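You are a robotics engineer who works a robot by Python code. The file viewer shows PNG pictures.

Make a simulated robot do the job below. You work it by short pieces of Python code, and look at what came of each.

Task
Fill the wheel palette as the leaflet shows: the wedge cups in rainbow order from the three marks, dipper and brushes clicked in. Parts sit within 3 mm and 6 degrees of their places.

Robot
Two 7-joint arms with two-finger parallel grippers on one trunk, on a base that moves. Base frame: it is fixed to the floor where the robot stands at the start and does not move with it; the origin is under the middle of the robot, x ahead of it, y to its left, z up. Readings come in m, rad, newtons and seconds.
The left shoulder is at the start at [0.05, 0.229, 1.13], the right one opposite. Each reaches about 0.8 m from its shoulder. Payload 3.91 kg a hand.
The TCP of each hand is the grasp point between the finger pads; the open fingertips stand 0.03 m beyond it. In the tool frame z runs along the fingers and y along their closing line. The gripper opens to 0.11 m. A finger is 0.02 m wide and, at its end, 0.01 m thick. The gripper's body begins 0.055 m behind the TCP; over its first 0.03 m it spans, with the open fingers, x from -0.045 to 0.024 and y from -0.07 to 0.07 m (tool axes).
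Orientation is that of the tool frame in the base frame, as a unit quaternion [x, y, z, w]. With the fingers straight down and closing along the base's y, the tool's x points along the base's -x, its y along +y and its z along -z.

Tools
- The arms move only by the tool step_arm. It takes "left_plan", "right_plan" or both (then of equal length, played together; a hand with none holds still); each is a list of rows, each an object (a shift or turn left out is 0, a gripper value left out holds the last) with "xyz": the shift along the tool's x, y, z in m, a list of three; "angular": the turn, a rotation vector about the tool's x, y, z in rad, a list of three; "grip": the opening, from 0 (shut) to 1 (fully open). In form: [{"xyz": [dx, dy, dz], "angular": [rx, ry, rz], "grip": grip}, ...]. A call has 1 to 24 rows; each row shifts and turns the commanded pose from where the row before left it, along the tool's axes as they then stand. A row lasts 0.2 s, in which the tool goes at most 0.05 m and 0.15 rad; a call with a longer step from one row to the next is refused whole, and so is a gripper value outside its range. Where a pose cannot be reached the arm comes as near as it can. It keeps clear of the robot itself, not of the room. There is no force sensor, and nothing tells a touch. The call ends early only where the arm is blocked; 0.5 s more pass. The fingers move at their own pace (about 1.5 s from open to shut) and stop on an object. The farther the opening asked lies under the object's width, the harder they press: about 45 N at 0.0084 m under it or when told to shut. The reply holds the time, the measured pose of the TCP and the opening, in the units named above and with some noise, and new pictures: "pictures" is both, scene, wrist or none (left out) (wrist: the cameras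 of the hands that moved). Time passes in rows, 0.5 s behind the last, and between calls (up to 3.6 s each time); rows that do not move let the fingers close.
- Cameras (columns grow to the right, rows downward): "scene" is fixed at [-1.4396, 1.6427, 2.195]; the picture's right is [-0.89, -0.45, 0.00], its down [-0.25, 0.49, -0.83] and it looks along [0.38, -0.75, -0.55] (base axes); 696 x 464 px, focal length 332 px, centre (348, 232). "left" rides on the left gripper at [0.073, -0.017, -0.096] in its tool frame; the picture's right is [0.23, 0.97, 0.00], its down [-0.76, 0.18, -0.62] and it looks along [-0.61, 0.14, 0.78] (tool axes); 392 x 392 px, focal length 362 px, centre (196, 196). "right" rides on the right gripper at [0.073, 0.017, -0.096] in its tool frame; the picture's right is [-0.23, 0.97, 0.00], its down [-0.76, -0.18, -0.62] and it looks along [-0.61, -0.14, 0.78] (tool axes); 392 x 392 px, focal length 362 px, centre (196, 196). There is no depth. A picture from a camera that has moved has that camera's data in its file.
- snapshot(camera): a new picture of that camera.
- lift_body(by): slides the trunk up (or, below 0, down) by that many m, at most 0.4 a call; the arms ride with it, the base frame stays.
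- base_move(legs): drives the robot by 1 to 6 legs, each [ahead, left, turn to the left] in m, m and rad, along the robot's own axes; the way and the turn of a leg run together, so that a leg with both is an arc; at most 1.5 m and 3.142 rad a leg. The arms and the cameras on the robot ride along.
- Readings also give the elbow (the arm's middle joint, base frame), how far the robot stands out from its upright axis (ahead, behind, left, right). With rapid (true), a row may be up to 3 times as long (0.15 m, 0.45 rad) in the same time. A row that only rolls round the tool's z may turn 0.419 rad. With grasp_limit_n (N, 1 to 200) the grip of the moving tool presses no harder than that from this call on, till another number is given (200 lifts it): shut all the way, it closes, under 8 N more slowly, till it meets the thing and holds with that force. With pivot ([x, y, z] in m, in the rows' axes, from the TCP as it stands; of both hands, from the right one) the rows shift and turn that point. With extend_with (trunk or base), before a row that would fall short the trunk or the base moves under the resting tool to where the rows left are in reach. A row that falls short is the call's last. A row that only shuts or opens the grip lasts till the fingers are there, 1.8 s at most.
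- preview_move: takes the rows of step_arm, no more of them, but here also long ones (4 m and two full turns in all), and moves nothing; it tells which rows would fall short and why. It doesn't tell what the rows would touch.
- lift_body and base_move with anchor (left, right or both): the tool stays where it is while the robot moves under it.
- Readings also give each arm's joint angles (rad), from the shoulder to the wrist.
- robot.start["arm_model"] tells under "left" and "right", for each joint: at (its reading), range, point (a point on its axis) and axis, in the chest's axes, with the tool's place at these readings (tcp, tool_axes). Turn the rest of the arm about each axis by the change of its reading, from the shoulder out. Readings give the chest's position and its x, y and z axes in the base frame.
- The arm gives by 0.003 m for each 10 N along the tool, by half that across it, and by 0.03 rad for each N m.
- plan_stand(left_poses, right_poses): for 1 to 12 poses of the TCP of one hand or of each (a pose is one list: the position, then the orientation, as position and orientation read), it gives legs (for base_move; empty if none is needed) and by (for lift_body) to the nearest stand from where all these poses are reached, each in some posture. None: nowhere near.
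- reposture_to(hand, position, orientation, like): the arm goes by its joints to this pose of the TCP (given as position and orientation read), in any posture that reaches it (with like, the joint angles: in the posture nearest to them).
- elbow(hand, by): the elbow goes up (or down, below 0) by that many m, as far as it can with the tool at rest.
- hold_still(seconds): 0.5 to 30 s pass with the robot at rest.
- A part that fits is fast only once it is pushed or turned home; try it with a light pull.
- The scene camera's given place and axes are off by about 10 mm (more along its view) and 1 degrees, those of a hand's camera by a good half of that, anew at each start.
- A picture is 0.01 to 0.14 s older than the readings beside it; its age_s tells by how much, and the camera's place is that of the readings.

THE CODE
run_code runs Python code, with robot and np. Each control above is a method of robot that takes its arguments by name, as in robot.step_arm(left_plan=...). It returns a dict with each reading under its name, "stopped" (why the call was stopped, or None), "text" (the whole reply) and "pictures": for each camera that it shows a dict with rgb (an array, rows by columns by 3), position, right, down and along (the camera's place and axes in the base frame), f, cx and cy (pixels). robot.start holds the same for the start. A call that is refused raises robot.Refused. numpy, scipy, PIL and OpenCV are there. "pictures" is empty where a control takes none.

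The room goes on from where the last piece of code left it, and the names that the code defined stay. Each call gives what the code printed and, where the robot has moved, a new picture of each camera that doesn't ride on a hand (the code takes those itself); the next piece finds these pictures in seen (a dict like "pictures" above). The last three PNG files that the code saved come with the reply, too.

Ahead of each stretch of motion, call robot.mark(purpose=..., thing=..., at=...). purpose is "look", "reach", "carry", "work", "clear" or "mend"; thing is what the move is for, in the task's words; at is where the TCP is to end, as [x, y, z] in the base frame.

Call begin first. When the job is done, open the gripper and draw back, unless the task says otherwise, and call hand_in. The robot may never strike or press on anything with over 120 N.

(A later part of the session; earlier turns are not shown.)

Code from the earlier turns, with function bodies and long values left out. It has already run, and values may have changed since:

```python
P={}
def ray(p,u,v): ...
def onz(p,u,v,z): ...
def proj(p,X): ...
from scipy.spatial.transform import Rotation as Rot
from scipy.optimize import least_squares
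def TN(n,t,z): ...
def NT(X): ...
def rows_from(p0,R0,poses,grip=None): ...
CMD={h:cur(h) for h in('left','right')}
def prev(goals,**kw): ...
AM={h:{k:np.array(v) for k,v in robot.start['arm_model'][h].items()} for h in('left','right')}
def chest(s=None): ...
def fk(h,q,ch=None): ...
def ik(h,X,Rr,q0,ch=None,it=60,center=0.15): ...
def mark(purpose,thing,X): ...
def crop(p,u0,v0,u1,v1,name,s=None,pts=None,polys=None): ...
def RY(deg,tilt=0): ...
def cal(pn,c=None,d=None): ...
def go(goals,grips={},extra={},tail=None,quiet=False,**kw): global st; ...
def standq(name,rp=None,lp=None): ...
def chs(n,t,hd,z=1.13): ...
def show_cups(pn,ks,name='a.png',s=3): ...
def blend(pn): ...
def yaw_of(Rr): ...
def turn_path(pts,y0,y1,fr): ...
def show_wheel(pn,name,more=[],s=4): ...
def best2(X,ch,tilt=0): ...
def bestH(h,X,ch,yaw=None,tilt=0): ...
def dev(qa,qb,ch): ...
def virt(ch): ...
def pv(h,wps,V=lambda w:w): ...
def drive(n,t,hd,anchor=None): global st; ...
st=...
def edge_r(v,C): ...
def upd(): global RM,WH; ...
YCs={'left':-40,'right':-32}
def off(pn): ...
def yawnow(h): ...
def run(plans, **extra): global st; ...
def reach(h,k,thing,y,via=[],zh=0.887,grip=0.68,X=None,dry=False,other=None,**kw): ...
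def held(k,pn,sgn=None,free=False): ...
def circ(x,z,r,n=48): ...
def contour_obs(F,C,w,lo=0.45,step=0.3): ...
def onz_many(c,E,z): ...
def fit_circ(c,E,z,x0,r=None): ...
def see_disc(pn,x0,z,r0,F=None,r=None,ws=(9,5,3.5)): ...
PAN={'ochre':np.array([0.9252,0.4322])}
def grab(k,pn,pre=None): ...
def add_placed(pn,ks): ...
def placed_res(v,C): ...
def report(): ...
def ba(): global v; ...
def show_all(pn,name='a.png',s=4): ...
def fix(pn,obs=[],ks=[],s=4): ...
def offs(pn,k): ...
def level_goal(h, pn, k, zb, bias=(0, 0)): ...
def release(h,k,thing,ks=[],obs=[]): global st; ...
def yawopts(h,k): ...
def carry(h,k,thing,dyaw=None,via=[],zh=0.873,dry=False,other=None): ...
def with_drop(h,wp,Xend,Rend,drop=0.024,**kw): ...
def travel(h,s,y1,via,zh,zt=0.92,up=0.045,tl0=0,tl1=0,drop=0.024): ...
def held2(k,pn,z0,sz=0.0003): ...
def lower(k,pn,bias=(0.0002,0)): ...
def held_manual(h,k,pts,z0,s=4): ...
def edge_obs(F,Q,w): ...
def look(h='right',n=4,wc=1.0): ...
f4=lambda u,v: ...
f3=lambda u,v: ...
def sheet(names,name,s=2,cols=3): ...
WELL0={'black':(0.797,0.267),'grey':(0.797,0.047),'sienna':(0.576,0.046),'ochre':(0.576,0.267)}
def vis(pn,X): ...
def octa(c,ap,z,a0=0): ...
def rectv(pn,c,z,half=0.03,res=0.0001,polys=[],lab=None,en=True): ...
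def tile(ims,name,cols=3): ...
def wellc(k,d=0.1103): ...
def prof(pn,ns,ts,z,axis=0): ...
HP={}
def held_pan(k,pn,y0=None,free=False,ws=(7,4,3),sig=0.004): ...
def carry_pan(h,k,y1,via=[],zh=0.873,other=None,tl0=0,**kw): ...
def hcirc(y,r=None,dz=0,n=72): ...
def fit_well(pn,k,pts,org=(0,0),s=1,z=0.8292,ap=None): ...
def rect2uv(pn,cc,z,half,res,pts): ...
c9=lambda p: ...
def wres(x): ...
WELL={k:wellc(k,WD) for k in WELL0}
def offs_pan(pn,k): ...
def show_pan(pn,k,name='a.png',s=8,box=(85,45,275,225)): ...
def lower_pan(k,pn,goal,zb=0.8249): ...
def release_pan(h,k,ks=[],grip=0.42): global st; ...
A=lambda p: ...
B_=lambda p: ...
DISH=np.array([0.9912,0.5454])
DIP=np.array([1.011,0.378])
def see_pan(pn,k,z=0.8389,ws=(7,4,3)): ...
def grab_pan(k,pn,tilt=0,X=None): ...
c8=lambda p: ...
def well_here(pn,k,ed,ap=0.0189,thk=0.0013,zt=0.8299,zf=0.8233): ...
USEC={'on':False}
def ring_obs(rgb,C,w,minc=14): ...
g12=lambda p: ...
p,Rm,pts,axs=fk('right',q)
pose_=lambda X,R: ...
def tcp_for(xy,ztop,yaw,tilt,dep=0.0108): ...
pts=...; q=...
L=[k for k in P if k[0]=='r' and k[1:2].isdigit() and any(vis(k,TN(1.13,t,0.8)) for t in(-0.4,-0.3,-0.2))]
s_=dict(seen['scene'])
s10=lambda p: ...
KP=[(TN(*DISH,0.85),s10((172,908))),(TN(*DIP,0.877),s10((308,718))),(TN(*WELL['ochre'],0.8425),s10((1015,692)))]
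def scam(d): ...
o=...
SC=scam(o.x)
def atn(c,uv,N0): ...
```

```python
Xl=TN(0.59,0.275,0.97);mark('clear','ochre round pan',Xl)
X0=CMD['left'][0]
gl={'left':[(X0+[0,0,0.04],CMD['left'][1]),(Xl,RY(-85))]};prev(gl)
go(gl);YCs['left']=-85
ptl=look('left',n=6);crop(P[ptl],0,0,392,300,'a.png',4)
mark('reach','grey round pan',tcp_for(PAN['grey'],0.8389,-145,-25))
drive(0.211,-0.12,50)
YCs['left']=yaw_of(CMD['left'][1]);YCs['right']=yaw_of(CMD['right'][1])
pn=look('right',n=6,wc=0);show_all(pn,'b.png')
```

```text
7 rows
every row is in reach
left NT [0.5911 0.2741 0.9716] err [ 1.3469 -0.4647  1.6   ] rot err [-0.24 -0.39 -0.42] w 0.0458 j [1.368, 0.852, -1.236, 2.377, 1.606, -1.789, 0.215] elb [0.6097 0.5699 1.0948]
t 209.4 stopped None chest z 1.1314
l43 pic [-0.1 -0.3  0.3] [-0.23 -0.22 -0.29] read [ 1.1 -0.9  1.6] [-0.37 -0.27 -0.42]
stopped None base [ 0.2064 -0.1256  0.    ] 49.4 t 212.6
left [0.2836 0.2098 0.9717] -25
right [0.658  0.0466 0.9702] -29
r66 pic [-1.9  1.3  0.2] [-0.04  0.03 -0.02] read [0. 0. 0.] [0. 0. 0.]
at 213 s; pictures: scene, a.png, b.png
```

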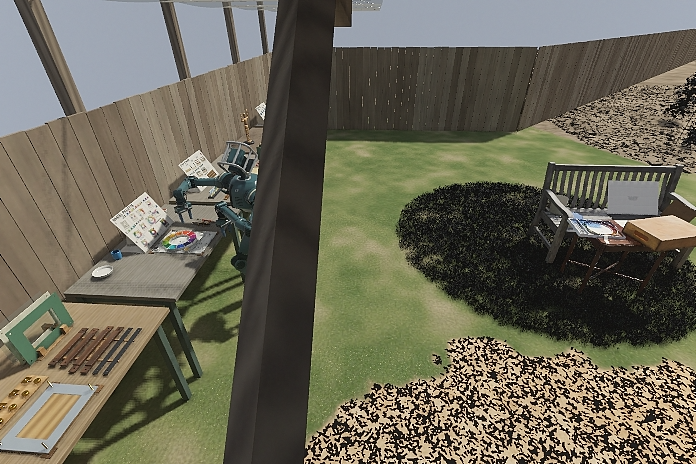

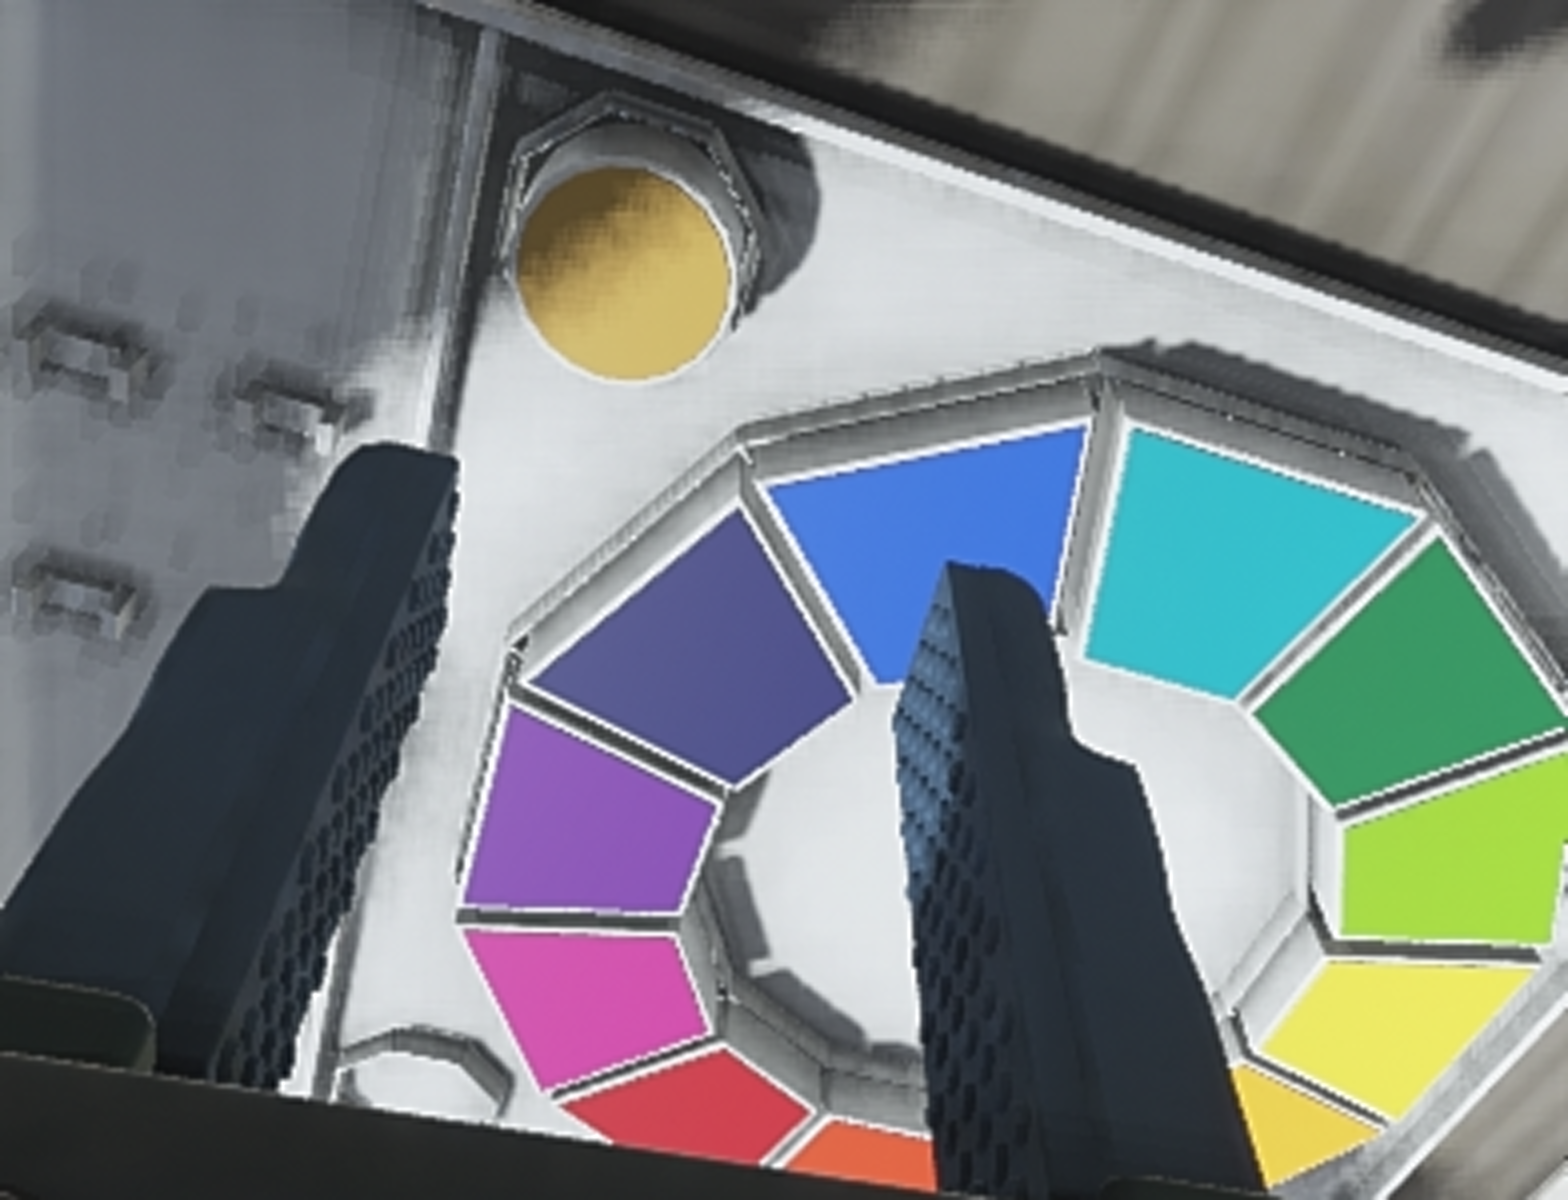

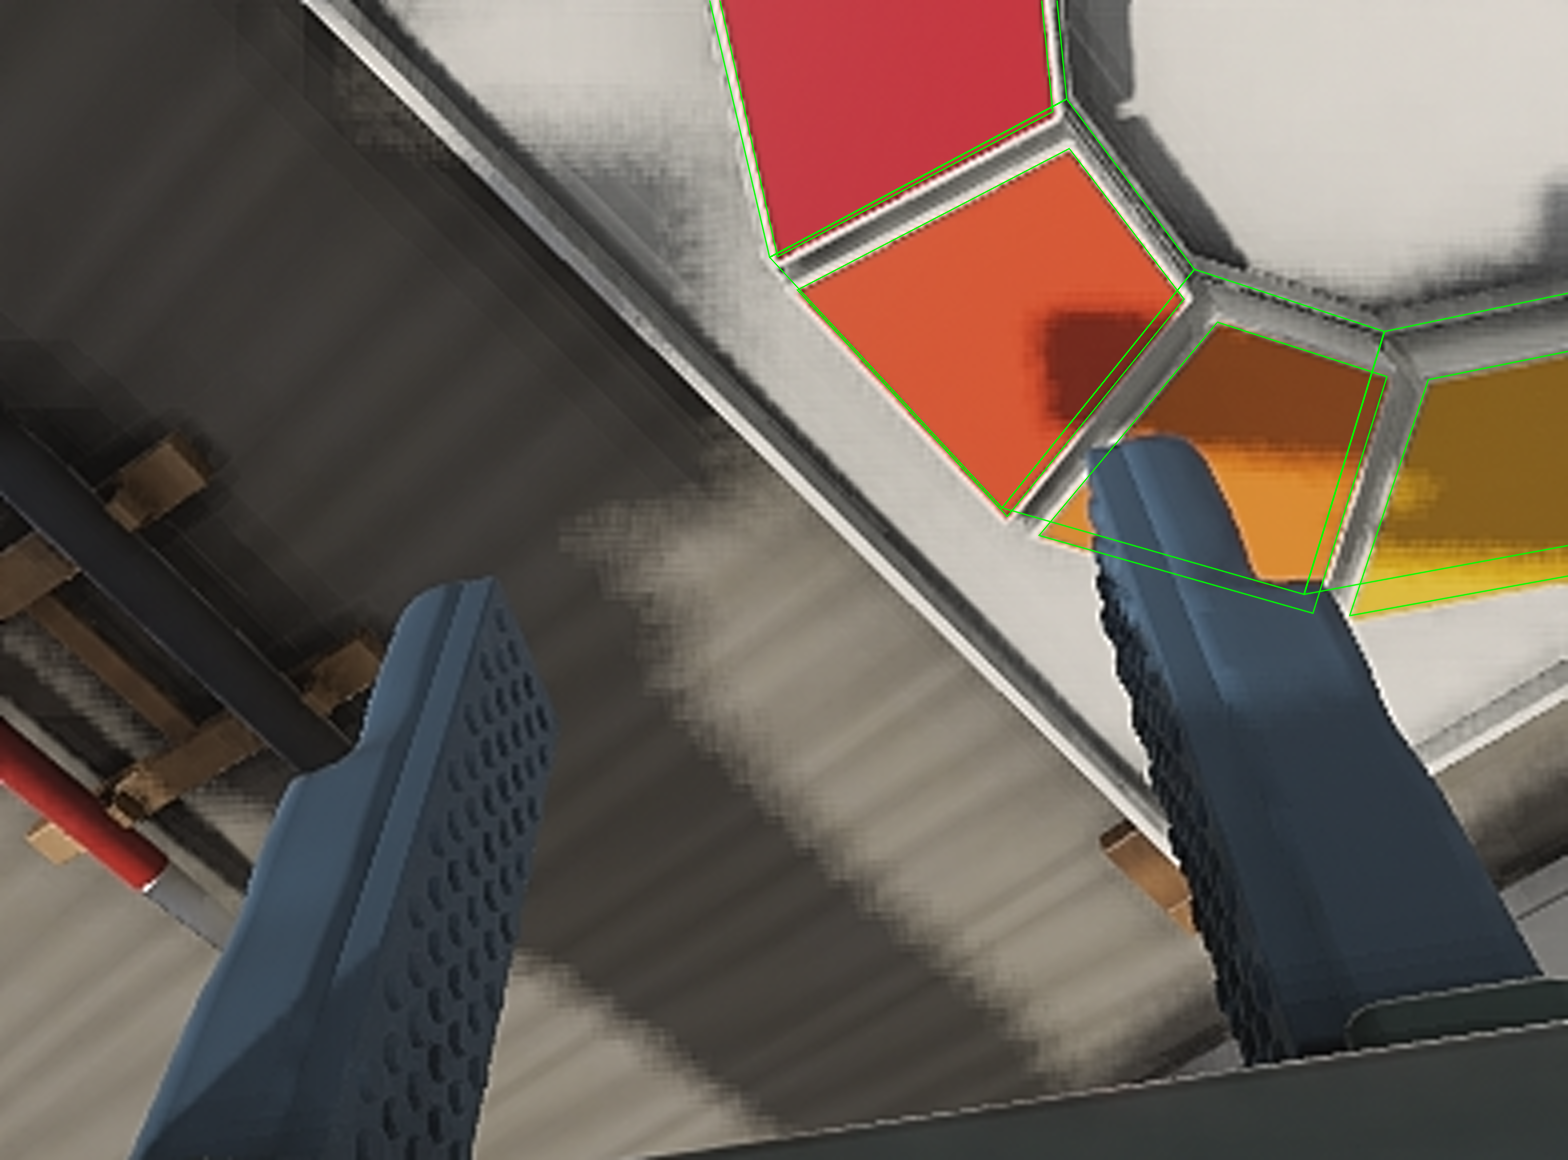

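```python
B0=TN(0.8839,-0.119,0.822);Bu=TN(0.868,0.3015,0.822)-B0;Bv=TN(1.021,-0.111,1.093)-B0
def dboard(X):
    d=X-B0;a=np.clip(d@Bu/(Bu@Bu),0,1);b=np.clip(d@Bv/(Bv@Bv),0,1);return np.linalg.norm(d-a[...,None]*Bu-b[...,None]*Bv,axis=-1)
HB=np.array([[x,y,z] for x in(-0.047,-0.01,0.026) for y in np.linspace(-0.072,0.072,7) for z in np.linspace(-0.055,-0.14,6)]+[[0,y,z] for y in(-0.045,0.045) for z in(0.03,0,-0.03)])
def clear(h,X,Rr):
    s=1 if h=='right' else -1
    sp=[(np.array([0.078,0.017*s,-0.105]),0.035),(np.array([0,0,-0.19]),0.06),(np.array([0,0,-0.15]),0.05)]
    W=X+Rr.apply(HB);d=[dboard(W).min()]+[dboard(X+Rr.apply(c_))-r for c_,r in sp]
    fe=min(1.15-NT(W)[:,0].max(),min(1.15-NT(X+Rr.apply(c_))[0]-r for c_,r in sp));return min(d),fe
def poses_of(h,rows,start=None):
    X,Rr=start or CMD[h];out=[]
    for r in rows:X=X+Rr.apply(r.get('xyz',[0,0,0]));Rr=Rr*Rot.from_rotvec(r.get('angular',[0,0,0]));out.append((X,Rr))
    return out
def check(h,rows,start=None,q=None):
    ps=poses_of(h,rows,start);cl=np.array([clear(h,*p) for p in ps]);q=np.array(st[h+'_joint angles'] if q is None else q);fa=[];mg=[]
    for X,Rr in ps:
        q,e,m,pts=ik(h,X,Rr,q,it=25);fa.append(min(dboard(pts[3]+f*(pts[5]-pts[3])) for f in np.linspace(0,1,8))-0.05);mg.append(m.min() if e<0.002 else -1)
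    print('rows',len(rows),'leaflet %.3f fence %.3f forearm %.3f joint margin %.2f'%(cl[:,0].min(),cl[:,1].min(),min(fa),min(mg)),'q',q.round(2));return q
def path(h,wps,drop=0.024,**kw):
    # wps: (n,t,z,yaw,tilt); the last one is reached straight from above
    W=[(TN(*w[:3]),RY(*w[3:])) for w in wps];rows=with_drop(h,W[:-1],*W[-1],drop=drop,wmax=0.142,**kw);check(h,rows)
    t=robot.preview_move(**{h+'_plan':rows if len(rows)<=24 else rows_from(*CMD[h],W)})['text'];print(t);return rows,W[-1],'every row' in t
Xs=NT(tcp_for(PAN['sienna'],0.8389,-170,-20));print(Xs)
rows,end,ok=path('right',[(0.78,-0.17,0.955,-85,-5),(0.93,-0.27,0.935,-135,-14),(Xs[0]-0.025,Xs[1],0.922,-164,-19),(*Xs[:2],Xs[2]+0.028,-170,-20)])
for yw,tl in[(-145,-25),(-135,-25),(-135,-22),(-125,-25)]:
    X=tcp_for(PAN['grey'],0.8389,yw,tl);print(yw,tl,clear('right',X,RY(yw,tl)),clear('right',X+[0,0,0.03],RY(yw,tl)),bestH('right',X,chest(),yw,tl)[0])
```

```text
[ 1.047  -0.2804  0.8597]
rows 21 leaflet 0.076 fence 0.028 forearm 0.131 joint margin 0.36 q [ 1.21  1.34 -1.32  0.81 -1.61  1.1   0.16]
every row is in reach
-145 -25 (np.float64(0.03218394179427161), np.float64(0.03735133815007555)) (np.float64(0.028289440068503185), np.float64(0.03735133815007555)) 0.461509193372558
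-135 -25 (np.float64(0.04186512502574801), np.float64(0.0371737946598131)) (np.float64(0.03680652689770951), np.float64(0.0371737946598131)) 0.35877744540955037
-135 -22 (np.float64(0.038782114223822106), np.float64(0.03181064805715597)) (np.float64(0.03408207963381268), np.float64(0.03181064805715597)) 0.28160674185288037
-125 -25 (np.float64(0.051126158773190725), np.float64(0.037762736653736)) (np.float64(0.044949349747852856), np.float64(0.037762736653736)) 0.2032444663005395
at 213 s; pictures: scene
```

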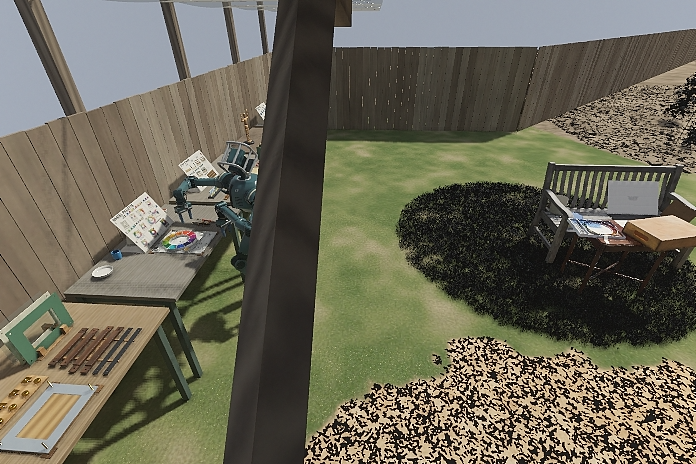

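```python
Xs=NT(tcp_for(PAN['sienna'],0.8389,-162,-22))
rows,end,ok=path('right',[(0.78,-0.17,0.955,-83,-6),(0.93,-0.27,0.935,-130,-16),(Xs[0]-0.025,Xs[1]-0.002,0.922,-157,-21),(*Xs[:2],Xs[2]+0.028,-162,-22)])
assert ok
mark('reach','sienna round pan',TN(*Xs));run({'right':(rows,end)});YCs['right']=-162
pn=look('right',n=6);USEC['on']=True;RP=0.0161
see_pan(pn,'sienna',ws=(12,7,4,3));c=cal(pn);crop(c,0,0,392,300,'a.png',4,polys=[proj(c,circ(PAN[k],0.8389,RP)) for k in('sienna','grey')])
```

```text
rows 20 leaflet 0.080 fence 0.032 forearm 0.143 joint margin 0.36 q [ 1.19  1.37 -1.33  0.83 -1.54  1.04 -0.01]
every row is in reach
right NT [ 1.0466 -0.2823  0.8868] err [ 0.31   -0.8449 -0.8616] rot err [ 0.08  0.01 -0.06] w 0.0579 j [1.18, 1.368, -1.34, 0.82, -1.517, 1.025, -0.014] elb [ 0.6907 -0.3768  1.1103]
t 217.1 stopped None chest z 1.1372
r67 pic [-1.3  0.4 -0.9] [ 0.03  0.15 -0.25] read [-0.  -0.9 -0.9] [ 0.08 -0.02 -0.06]
sienna [ 1.0525 -0.28  ] moved [-0.5 -0.7] n 72 res mm 0.071 free r 0.01613
at 217 s; pictures: scene, a.png
```

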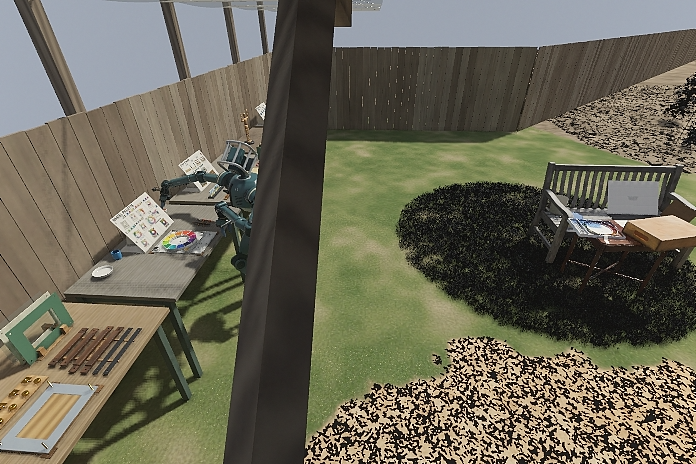

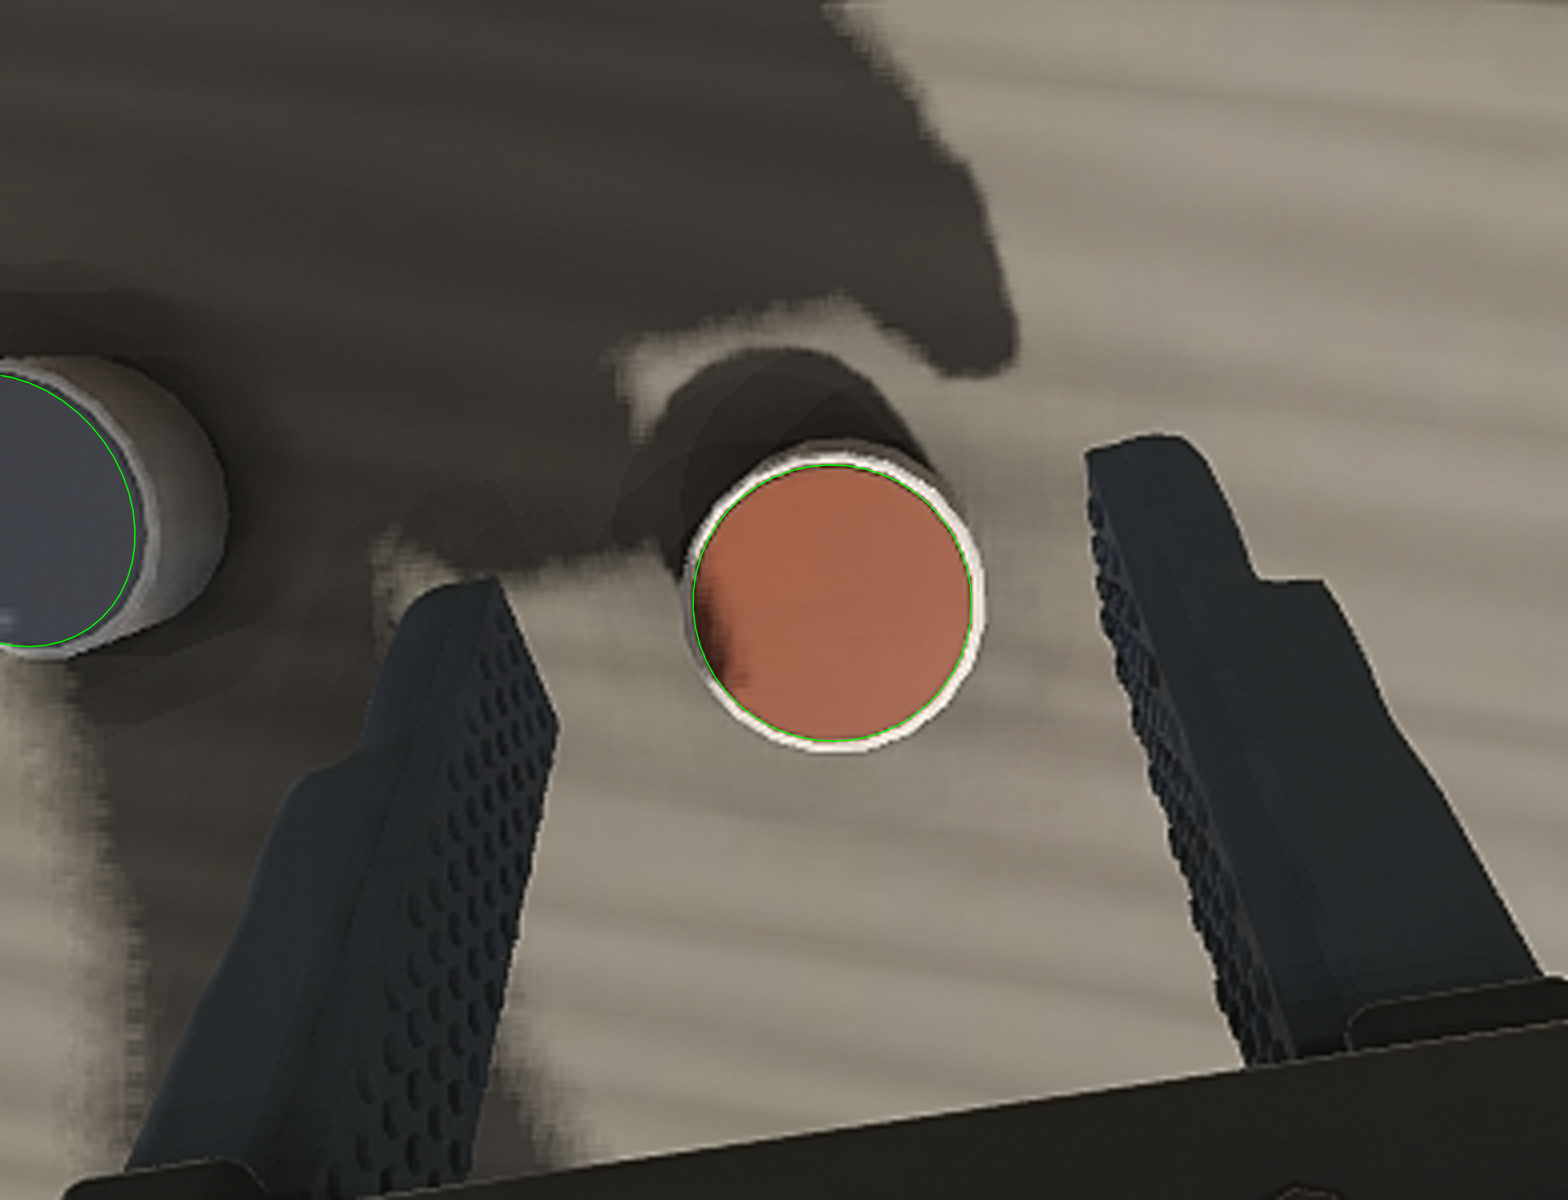

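```python
WD=0.1114;WELL={k:wellc(k,WD) for k in WELL0};ZWW=0.8299;PH=0.018;PR=0.0176
pn=grab_pan('sienna',pn,-22,tcp_for(PAN['sienna'],0.8389,yawnow('right'),-22))
def over_well(k,yaw,tilt,zb=0.8365):
    Rg=RY(yaw,tilt);return NT(TN(*WELL[k],zb)-Rg.apply(hcirc(HP[k]['y'],PR,PH).mean(0)))
X0=NT(CMD['right'][0]);Xw=over_well('sienna',-100,-22);print(Xw)
rows,end,ok=path('right',[(X0[0]-0.005,X0[1],0.905,-162,-22),(0.85,-0.22,0.925,-140,-22),(Xw[0]+0.02,Xw[1]-0.015,0.915,-103,-22),(*Xw,-100,-22)],drop=0.03)
if ok:
    mark('carry','sienna round pan',TN(*Xw[:2],0.8635));run({'right':(rows,end)});YCs['right']=-100
    pn=look('right',n=6);held_pan('sienna',pn);print('shift',np.abs(HP['sienna']['g']['Q']-HP['sienna']['Q']).max().round(1));show_pan(pn,'sienna',box=(110,45,300,235));show_all(pn,'b.png')
```

```text
right NT [ 1.0469 -0.2821  0.8588] err [ 0.717   0.3217 -0.8616] rot err [ 0.08  0.05 -0.03] w 0.0347 j [1.105, 1.347, -1.309, 0.794, -1.492, 0.979, -0.031] elb [ 0.6908 -0.3709  1.0945]
t 219.7 stopped None chest z 1.1303
r68 pic [-0.3 -0.4  0.2] [ 0.11  0.1  -0.07] read [ 0.8  0.  -0.9] [ 0.09  0.02 -0.03]
held sienna [-0.99 -0.01 21.21] [  0.   -21.98] n 72 res mm 0.052
[0.5746 0.0379 0.8745]
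rows 18 leaflet 0.080 fence 0.036 forearm 0.143 joint margin 0.09 q [ 1.11  1.08 -1.4   2.38 -2.16  1.28  0.79]
every row is in reach
right NT [0.575  0.0358 0.8751] err [ 1.126  -1.8012  0.5652] rot err [-0.21  0.24  0.37] w 0.0347 j [1.08, 1.08, -1.372, 2.377, -2.159, 1.285, 0.771] elb [ 0.7089 -0.2979  1.0539]
t 223.8 stopped None chest z 1.1302
r69 pic [-0.1 -1.5 -0. ] [0.04 0.29 0.39] read [ 0.3 -2.1  0.6] [-0.1   0.3   0.37]
held sienna [-1.2  -0.03 21.5 ] [ -0.   -21.99] n 72 res mm 0.064
shift 0.2
at 224 s; pictures: scene, a.png, b.png
```

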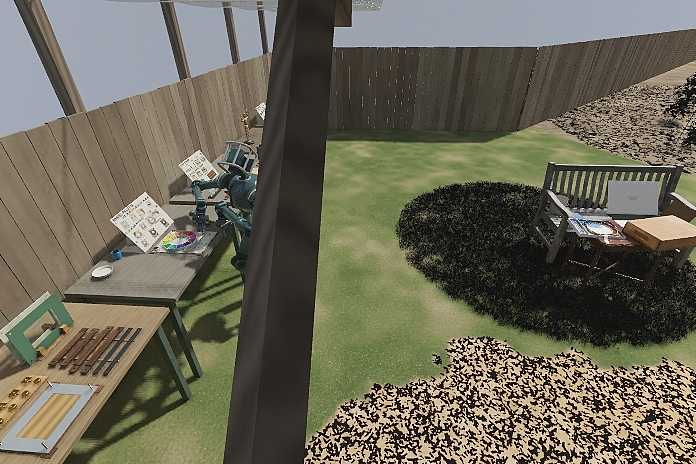

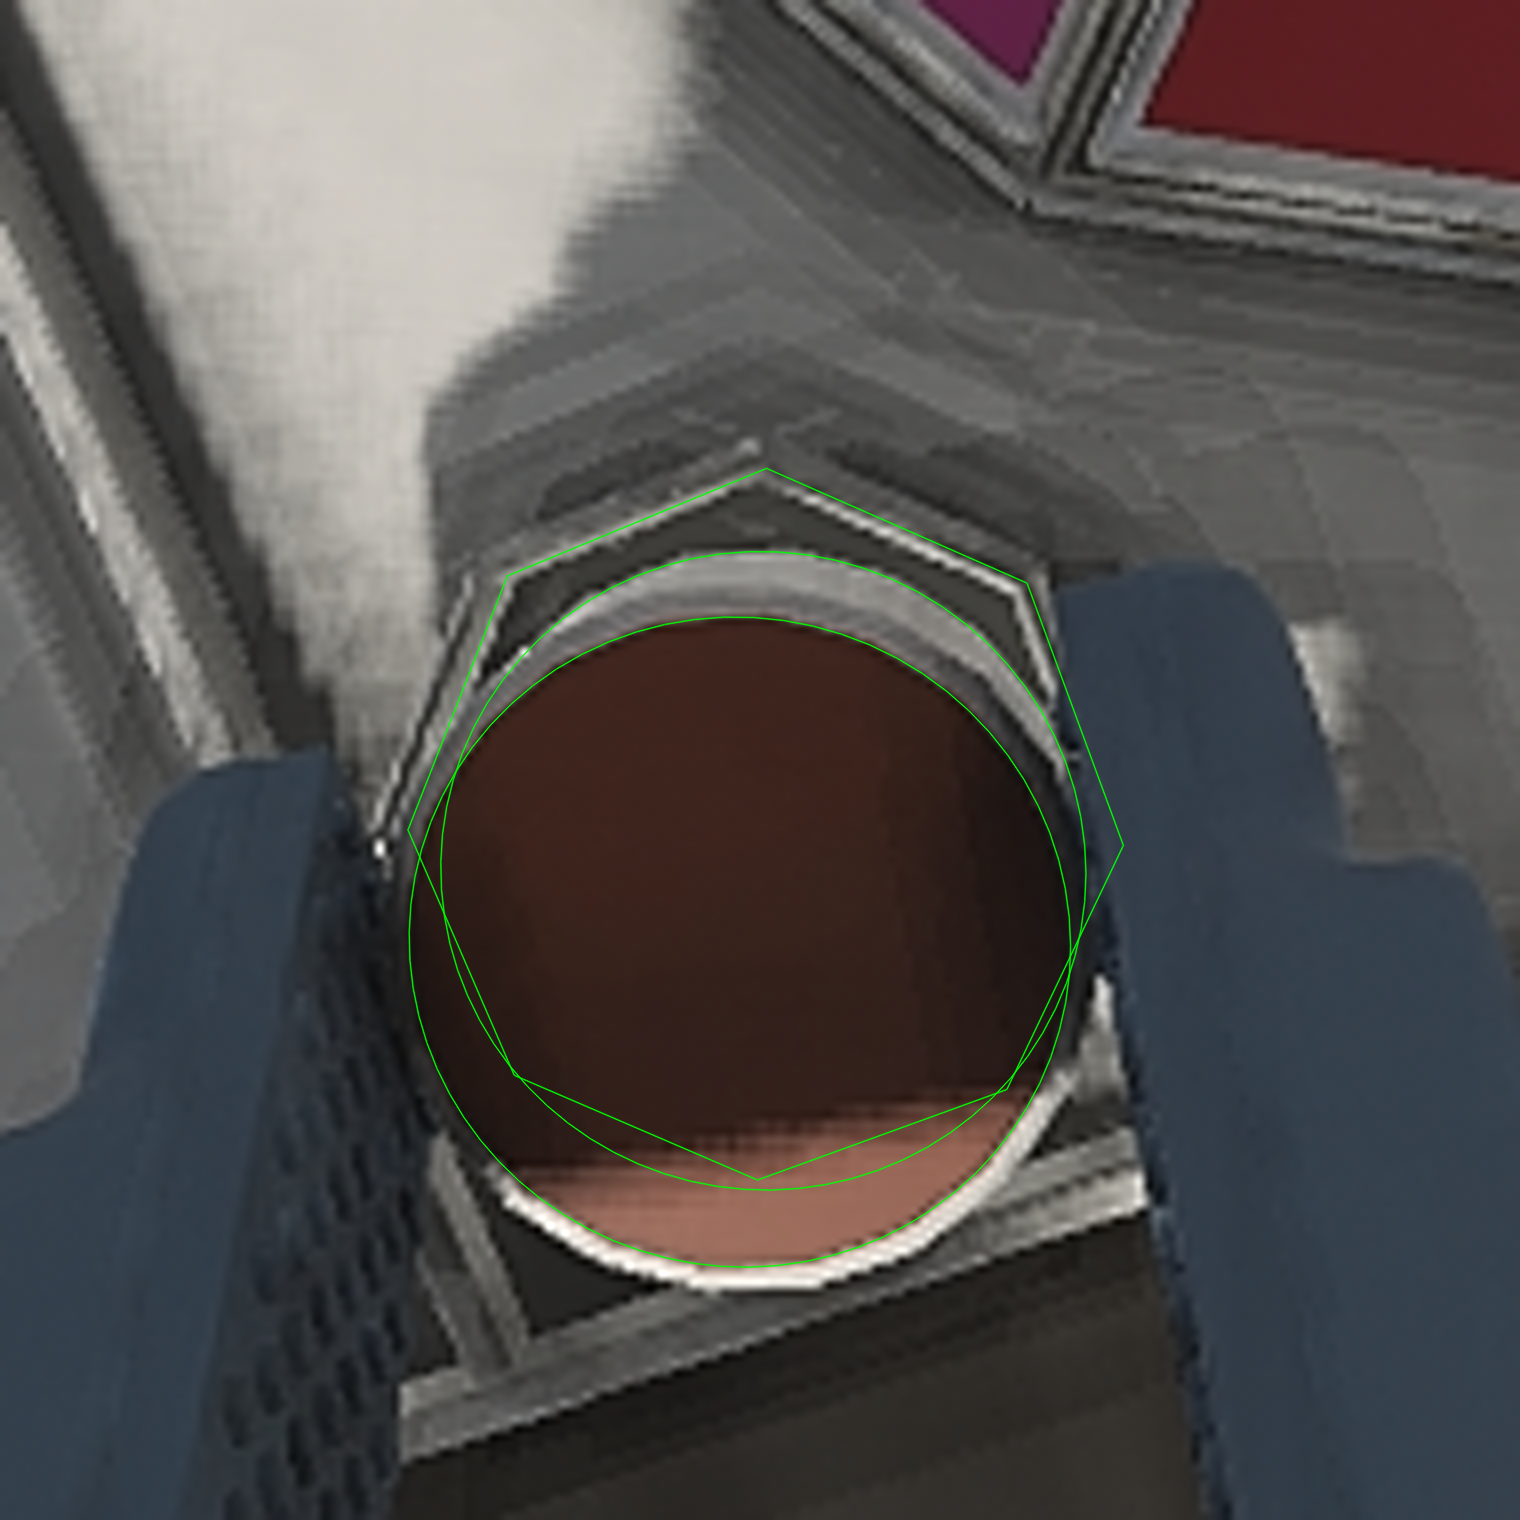

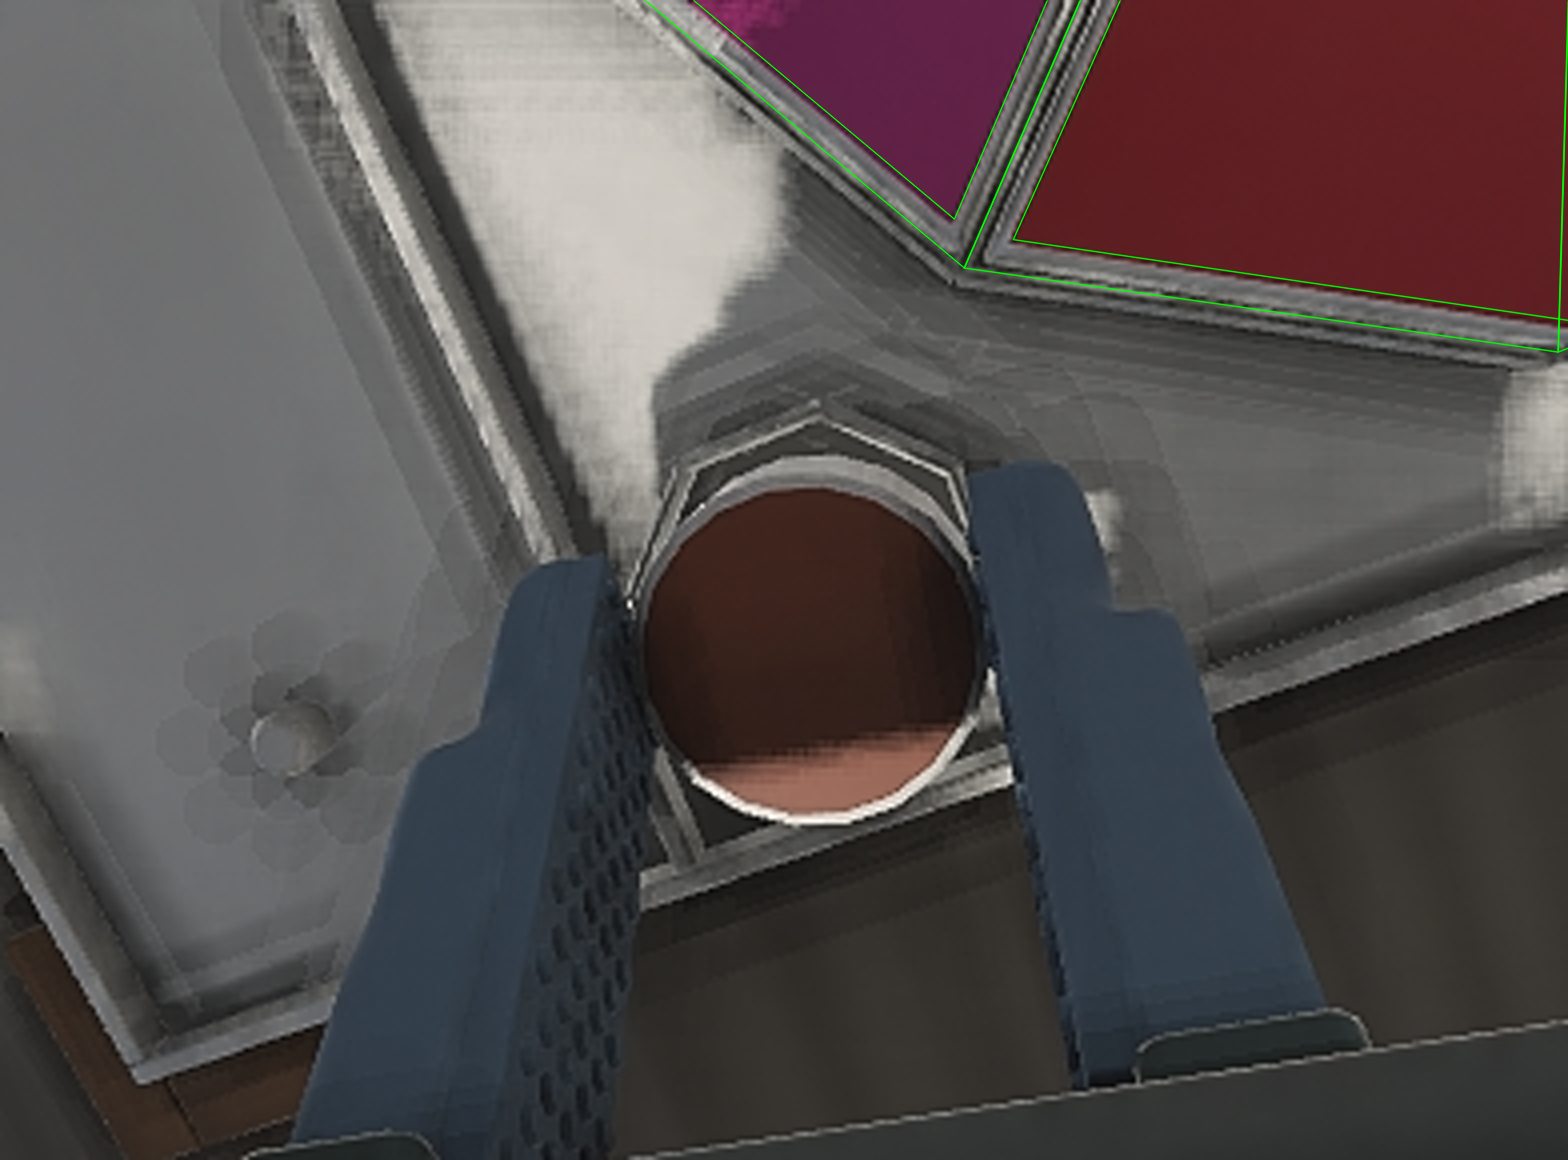

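```python
fix(pn,ks=[('magenta',(900,80)),('red',(1300,150))]);offs_pan(pn,'sienna')
c8=lambda p:np.array(p)/8+[110,45]
ed=[(90,'i','t',[(560,551),(700,492)]),(45,'i','t',[(820,492),(980,562)]),(135,'i','t',[(487,615),(440,740)]),(0,'i','t',[(1035,615),(1055,680)]),(135,'o','t',[(465,590),(400,780)]),(90,'o','t',[(560,527),(700,468)])]
goal=well_here(pn,'sienna',ed)
goal=(goal*2+WELL['sienna'])/3
pn,ok=lower_pan('sienna',pn,goal,0.8250)
KS=[('magenta',(900,60)),('red',(1300,120))];fix(pn,ks=KS);offs_pan(pn,'sienna');show_pan(pn,'sienna',box=(110,45,300,235));print(ok)
```

```text
pose fix [0.38 0.27 0.29] [ 0.   -0.    0.03] res px [] edges [('magenta', 12), ('red', 12)] 0.13
bottom off well mm [ 0.24 -1.  ] z 0.8365 0.8367
well shift mm [0.04 0.18] res [ 0.04  0.09  0.07  0.1  -0.08 -0.18 -0.06 -0.26  0.26 -0.19 -0.07 -0.03]
move [ -0.2   1.1 -11.6]
right NT [0.5752 0.0375 0.8634] err [ 0.8155 -0.0935  0.3009] rot err [-0.18  0.2   0.31] w 0.0347 j [1.1, 1.075, -1.426, 2.363, -2.182, 1.255, 0.784] elb [ 0.7102 -0.294   1.0552]
t 224.9 stopped None chest z 1.1287
r70 pic [0.8 0.6 0.4] [0.05 0.37 0.2 ] read [ 0.7 -0.4  0.3] [-0.09  0.25  0.31]
held sienna [-1.11 -0.03 21.34] [  0.   -21.92] n 72 res mm 0.063
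slip px 0.1
pose fix [0.52 0.36 0.61] [ 0.   -0.01  0.05] res px [] edges [('magenta', 12), ('red', 12)] 0.19
bottom off well mm [0.5  0.29] z 0.8256 0.8257
True
at 225 s; pictures: scene, a.png
```

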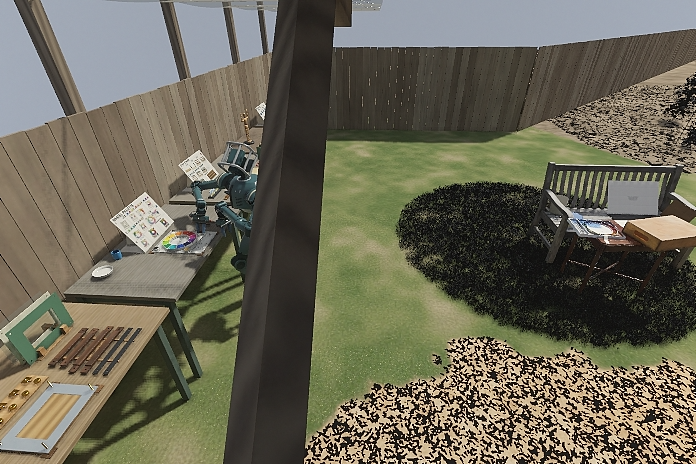

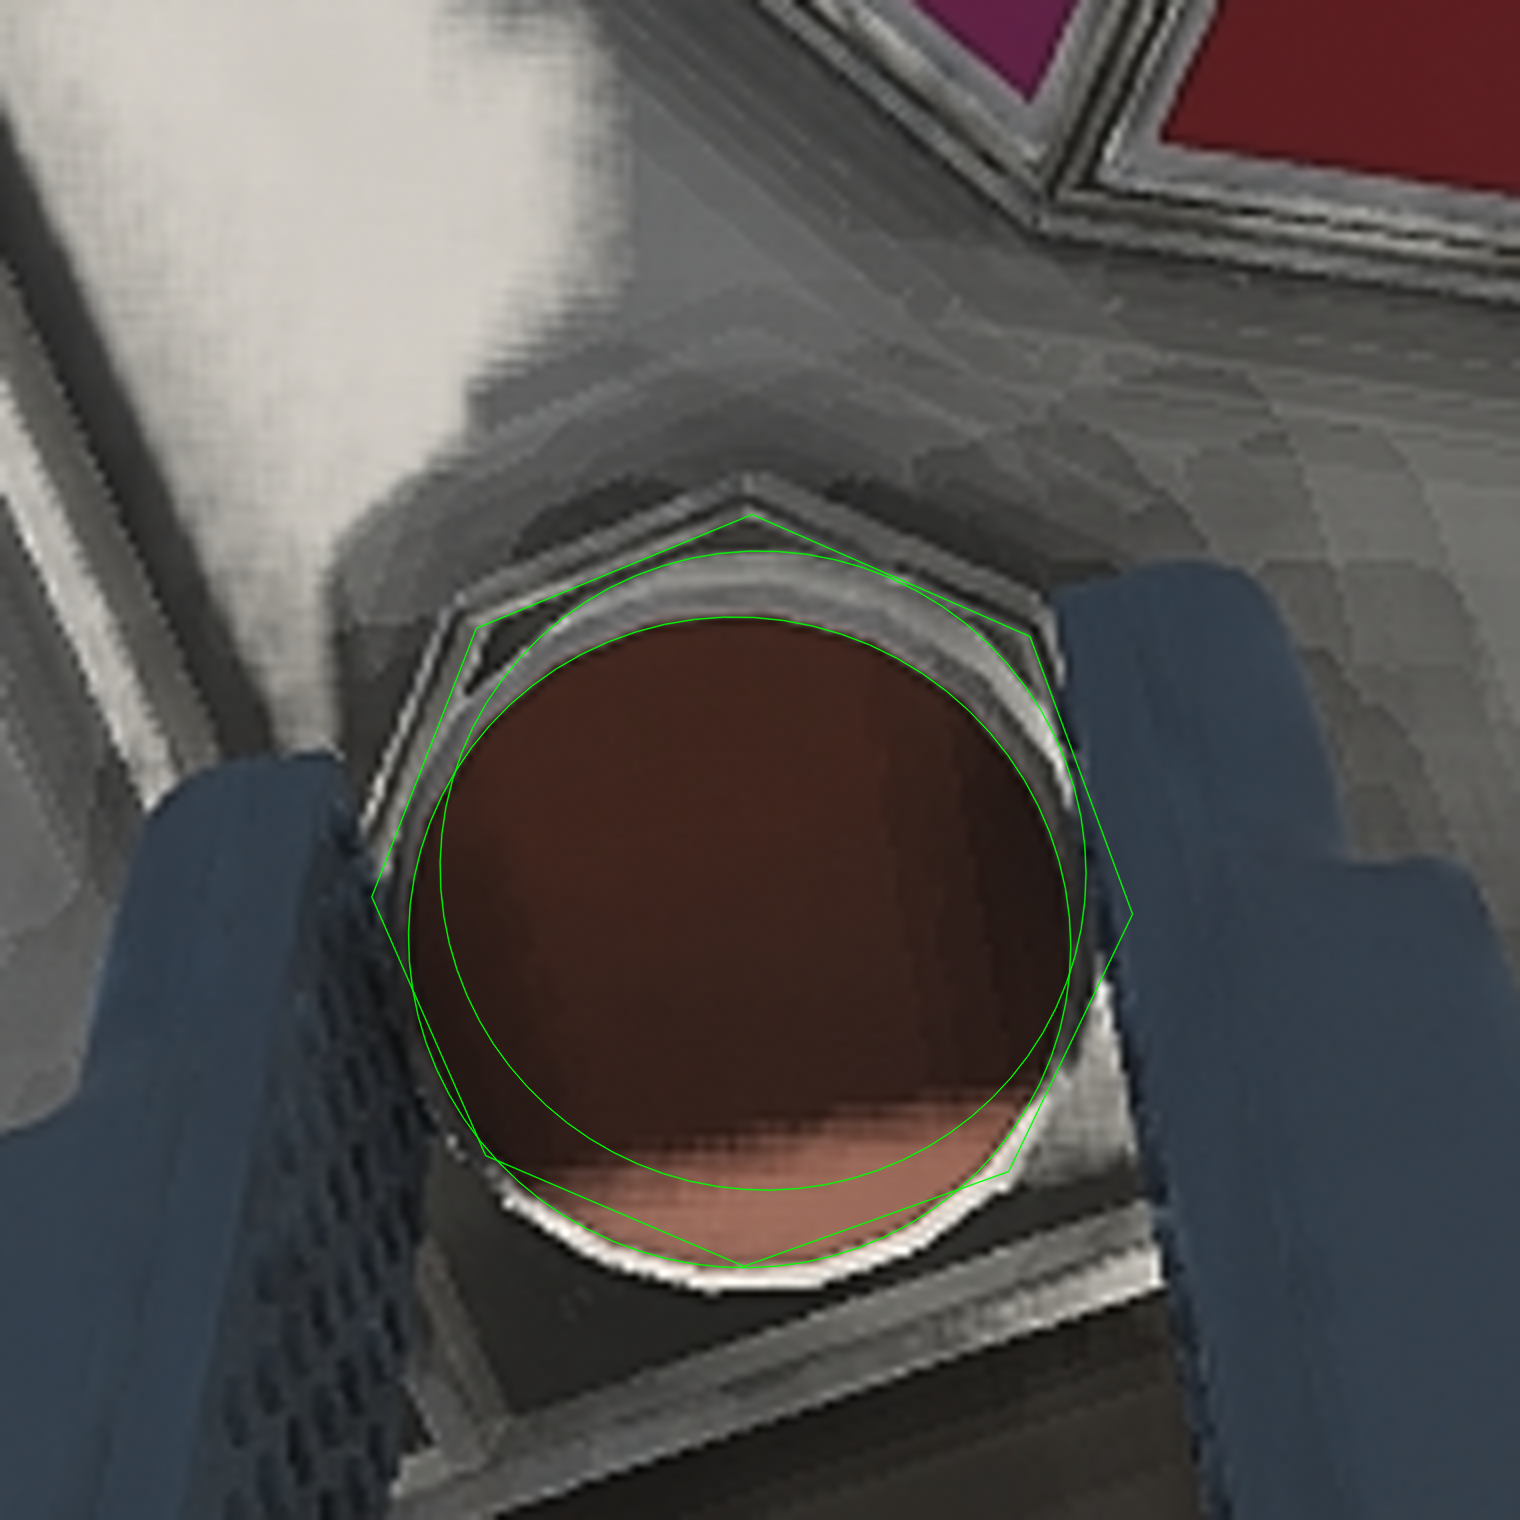

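```python
pn=release_pan('right','sienna',ks=KS);show_pan(pn,'sienna','rel.png',box=(110,45,300,235));psi=pn
c=cal('r67');x,e=fit_circ(c,np.array([(10,373),(70,395),(120,450),(145,520),(135,590),(95,635),(40,652)])/4,0.8389,[1.05,-0.18,0.016],RP);print(x,e);PAN['grey']=x[:2]
Xs=NT(tcp_for(PAN['grey'],0.8389,-135,-25));X0=NT(CMD['right'][0]);print(Xs)
rows,end,ok=path('right',[(X0[0],X0[1]-0.003,0.905,-100,-22),(0.80,-0.17,0.925,-115,-23),(0.96,-0.235,0.922,-128,-25),(Xs[0]-0.015,Xs[1]-0.02,0.917,-134,-25),(*Xs[:2],Xs[2]+0.028,-135,-25)])
print([round(clear('right',*p)[0],3) for p in poses_of('right',rows)])
```

```text
r71 pic [1.3 0.1 1.6] [ 0.17 -0.08  0.09] read [ 1.8  0.1 -0.3] [0.19 0.02 0.2 ]
pose fix [1.55 0.01 0.46] [ 0.   -0.01  0.05] res px [] edges [('magenta', 12), ('red', 12)] 0.17
held sienna [-1.06 -1.64 21.41] [ -0.2  -22.44] n 72 res mm 0.053
level would be [ -0.1 -22.1] shift px 4.2
rest: off well [0.4 0.3] top z 0.8435 0.8437
[ 1.0526 -0.1823  0.016 ] 0.13641028185797446
[ 1.0472 -0.1877  0.8595]
rows 17 leaflet 0.035 fence 0.037 forearm 0.083 joint margin 0.09 q [ 1.18  1.23 -1.2   0.76 -1.47  1.08 -0.47]
every row is in reach
[np.float64(0.259), np.float64(0.242), np.float64(0.213), np.float64(0.184), np.float64(0.156), np.float64(0.129), np.float64(0.104), np.float64(0.089), np.float64(0.085), np.float64(0.077), np.float64(0.068), np.float64(0.069), np.float64(0.061), np.float64(0.041), np.float64(0.035), np.float64(0.037), np.float64(0.038)]
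at 225 s; pictures: scene, rel.png
```

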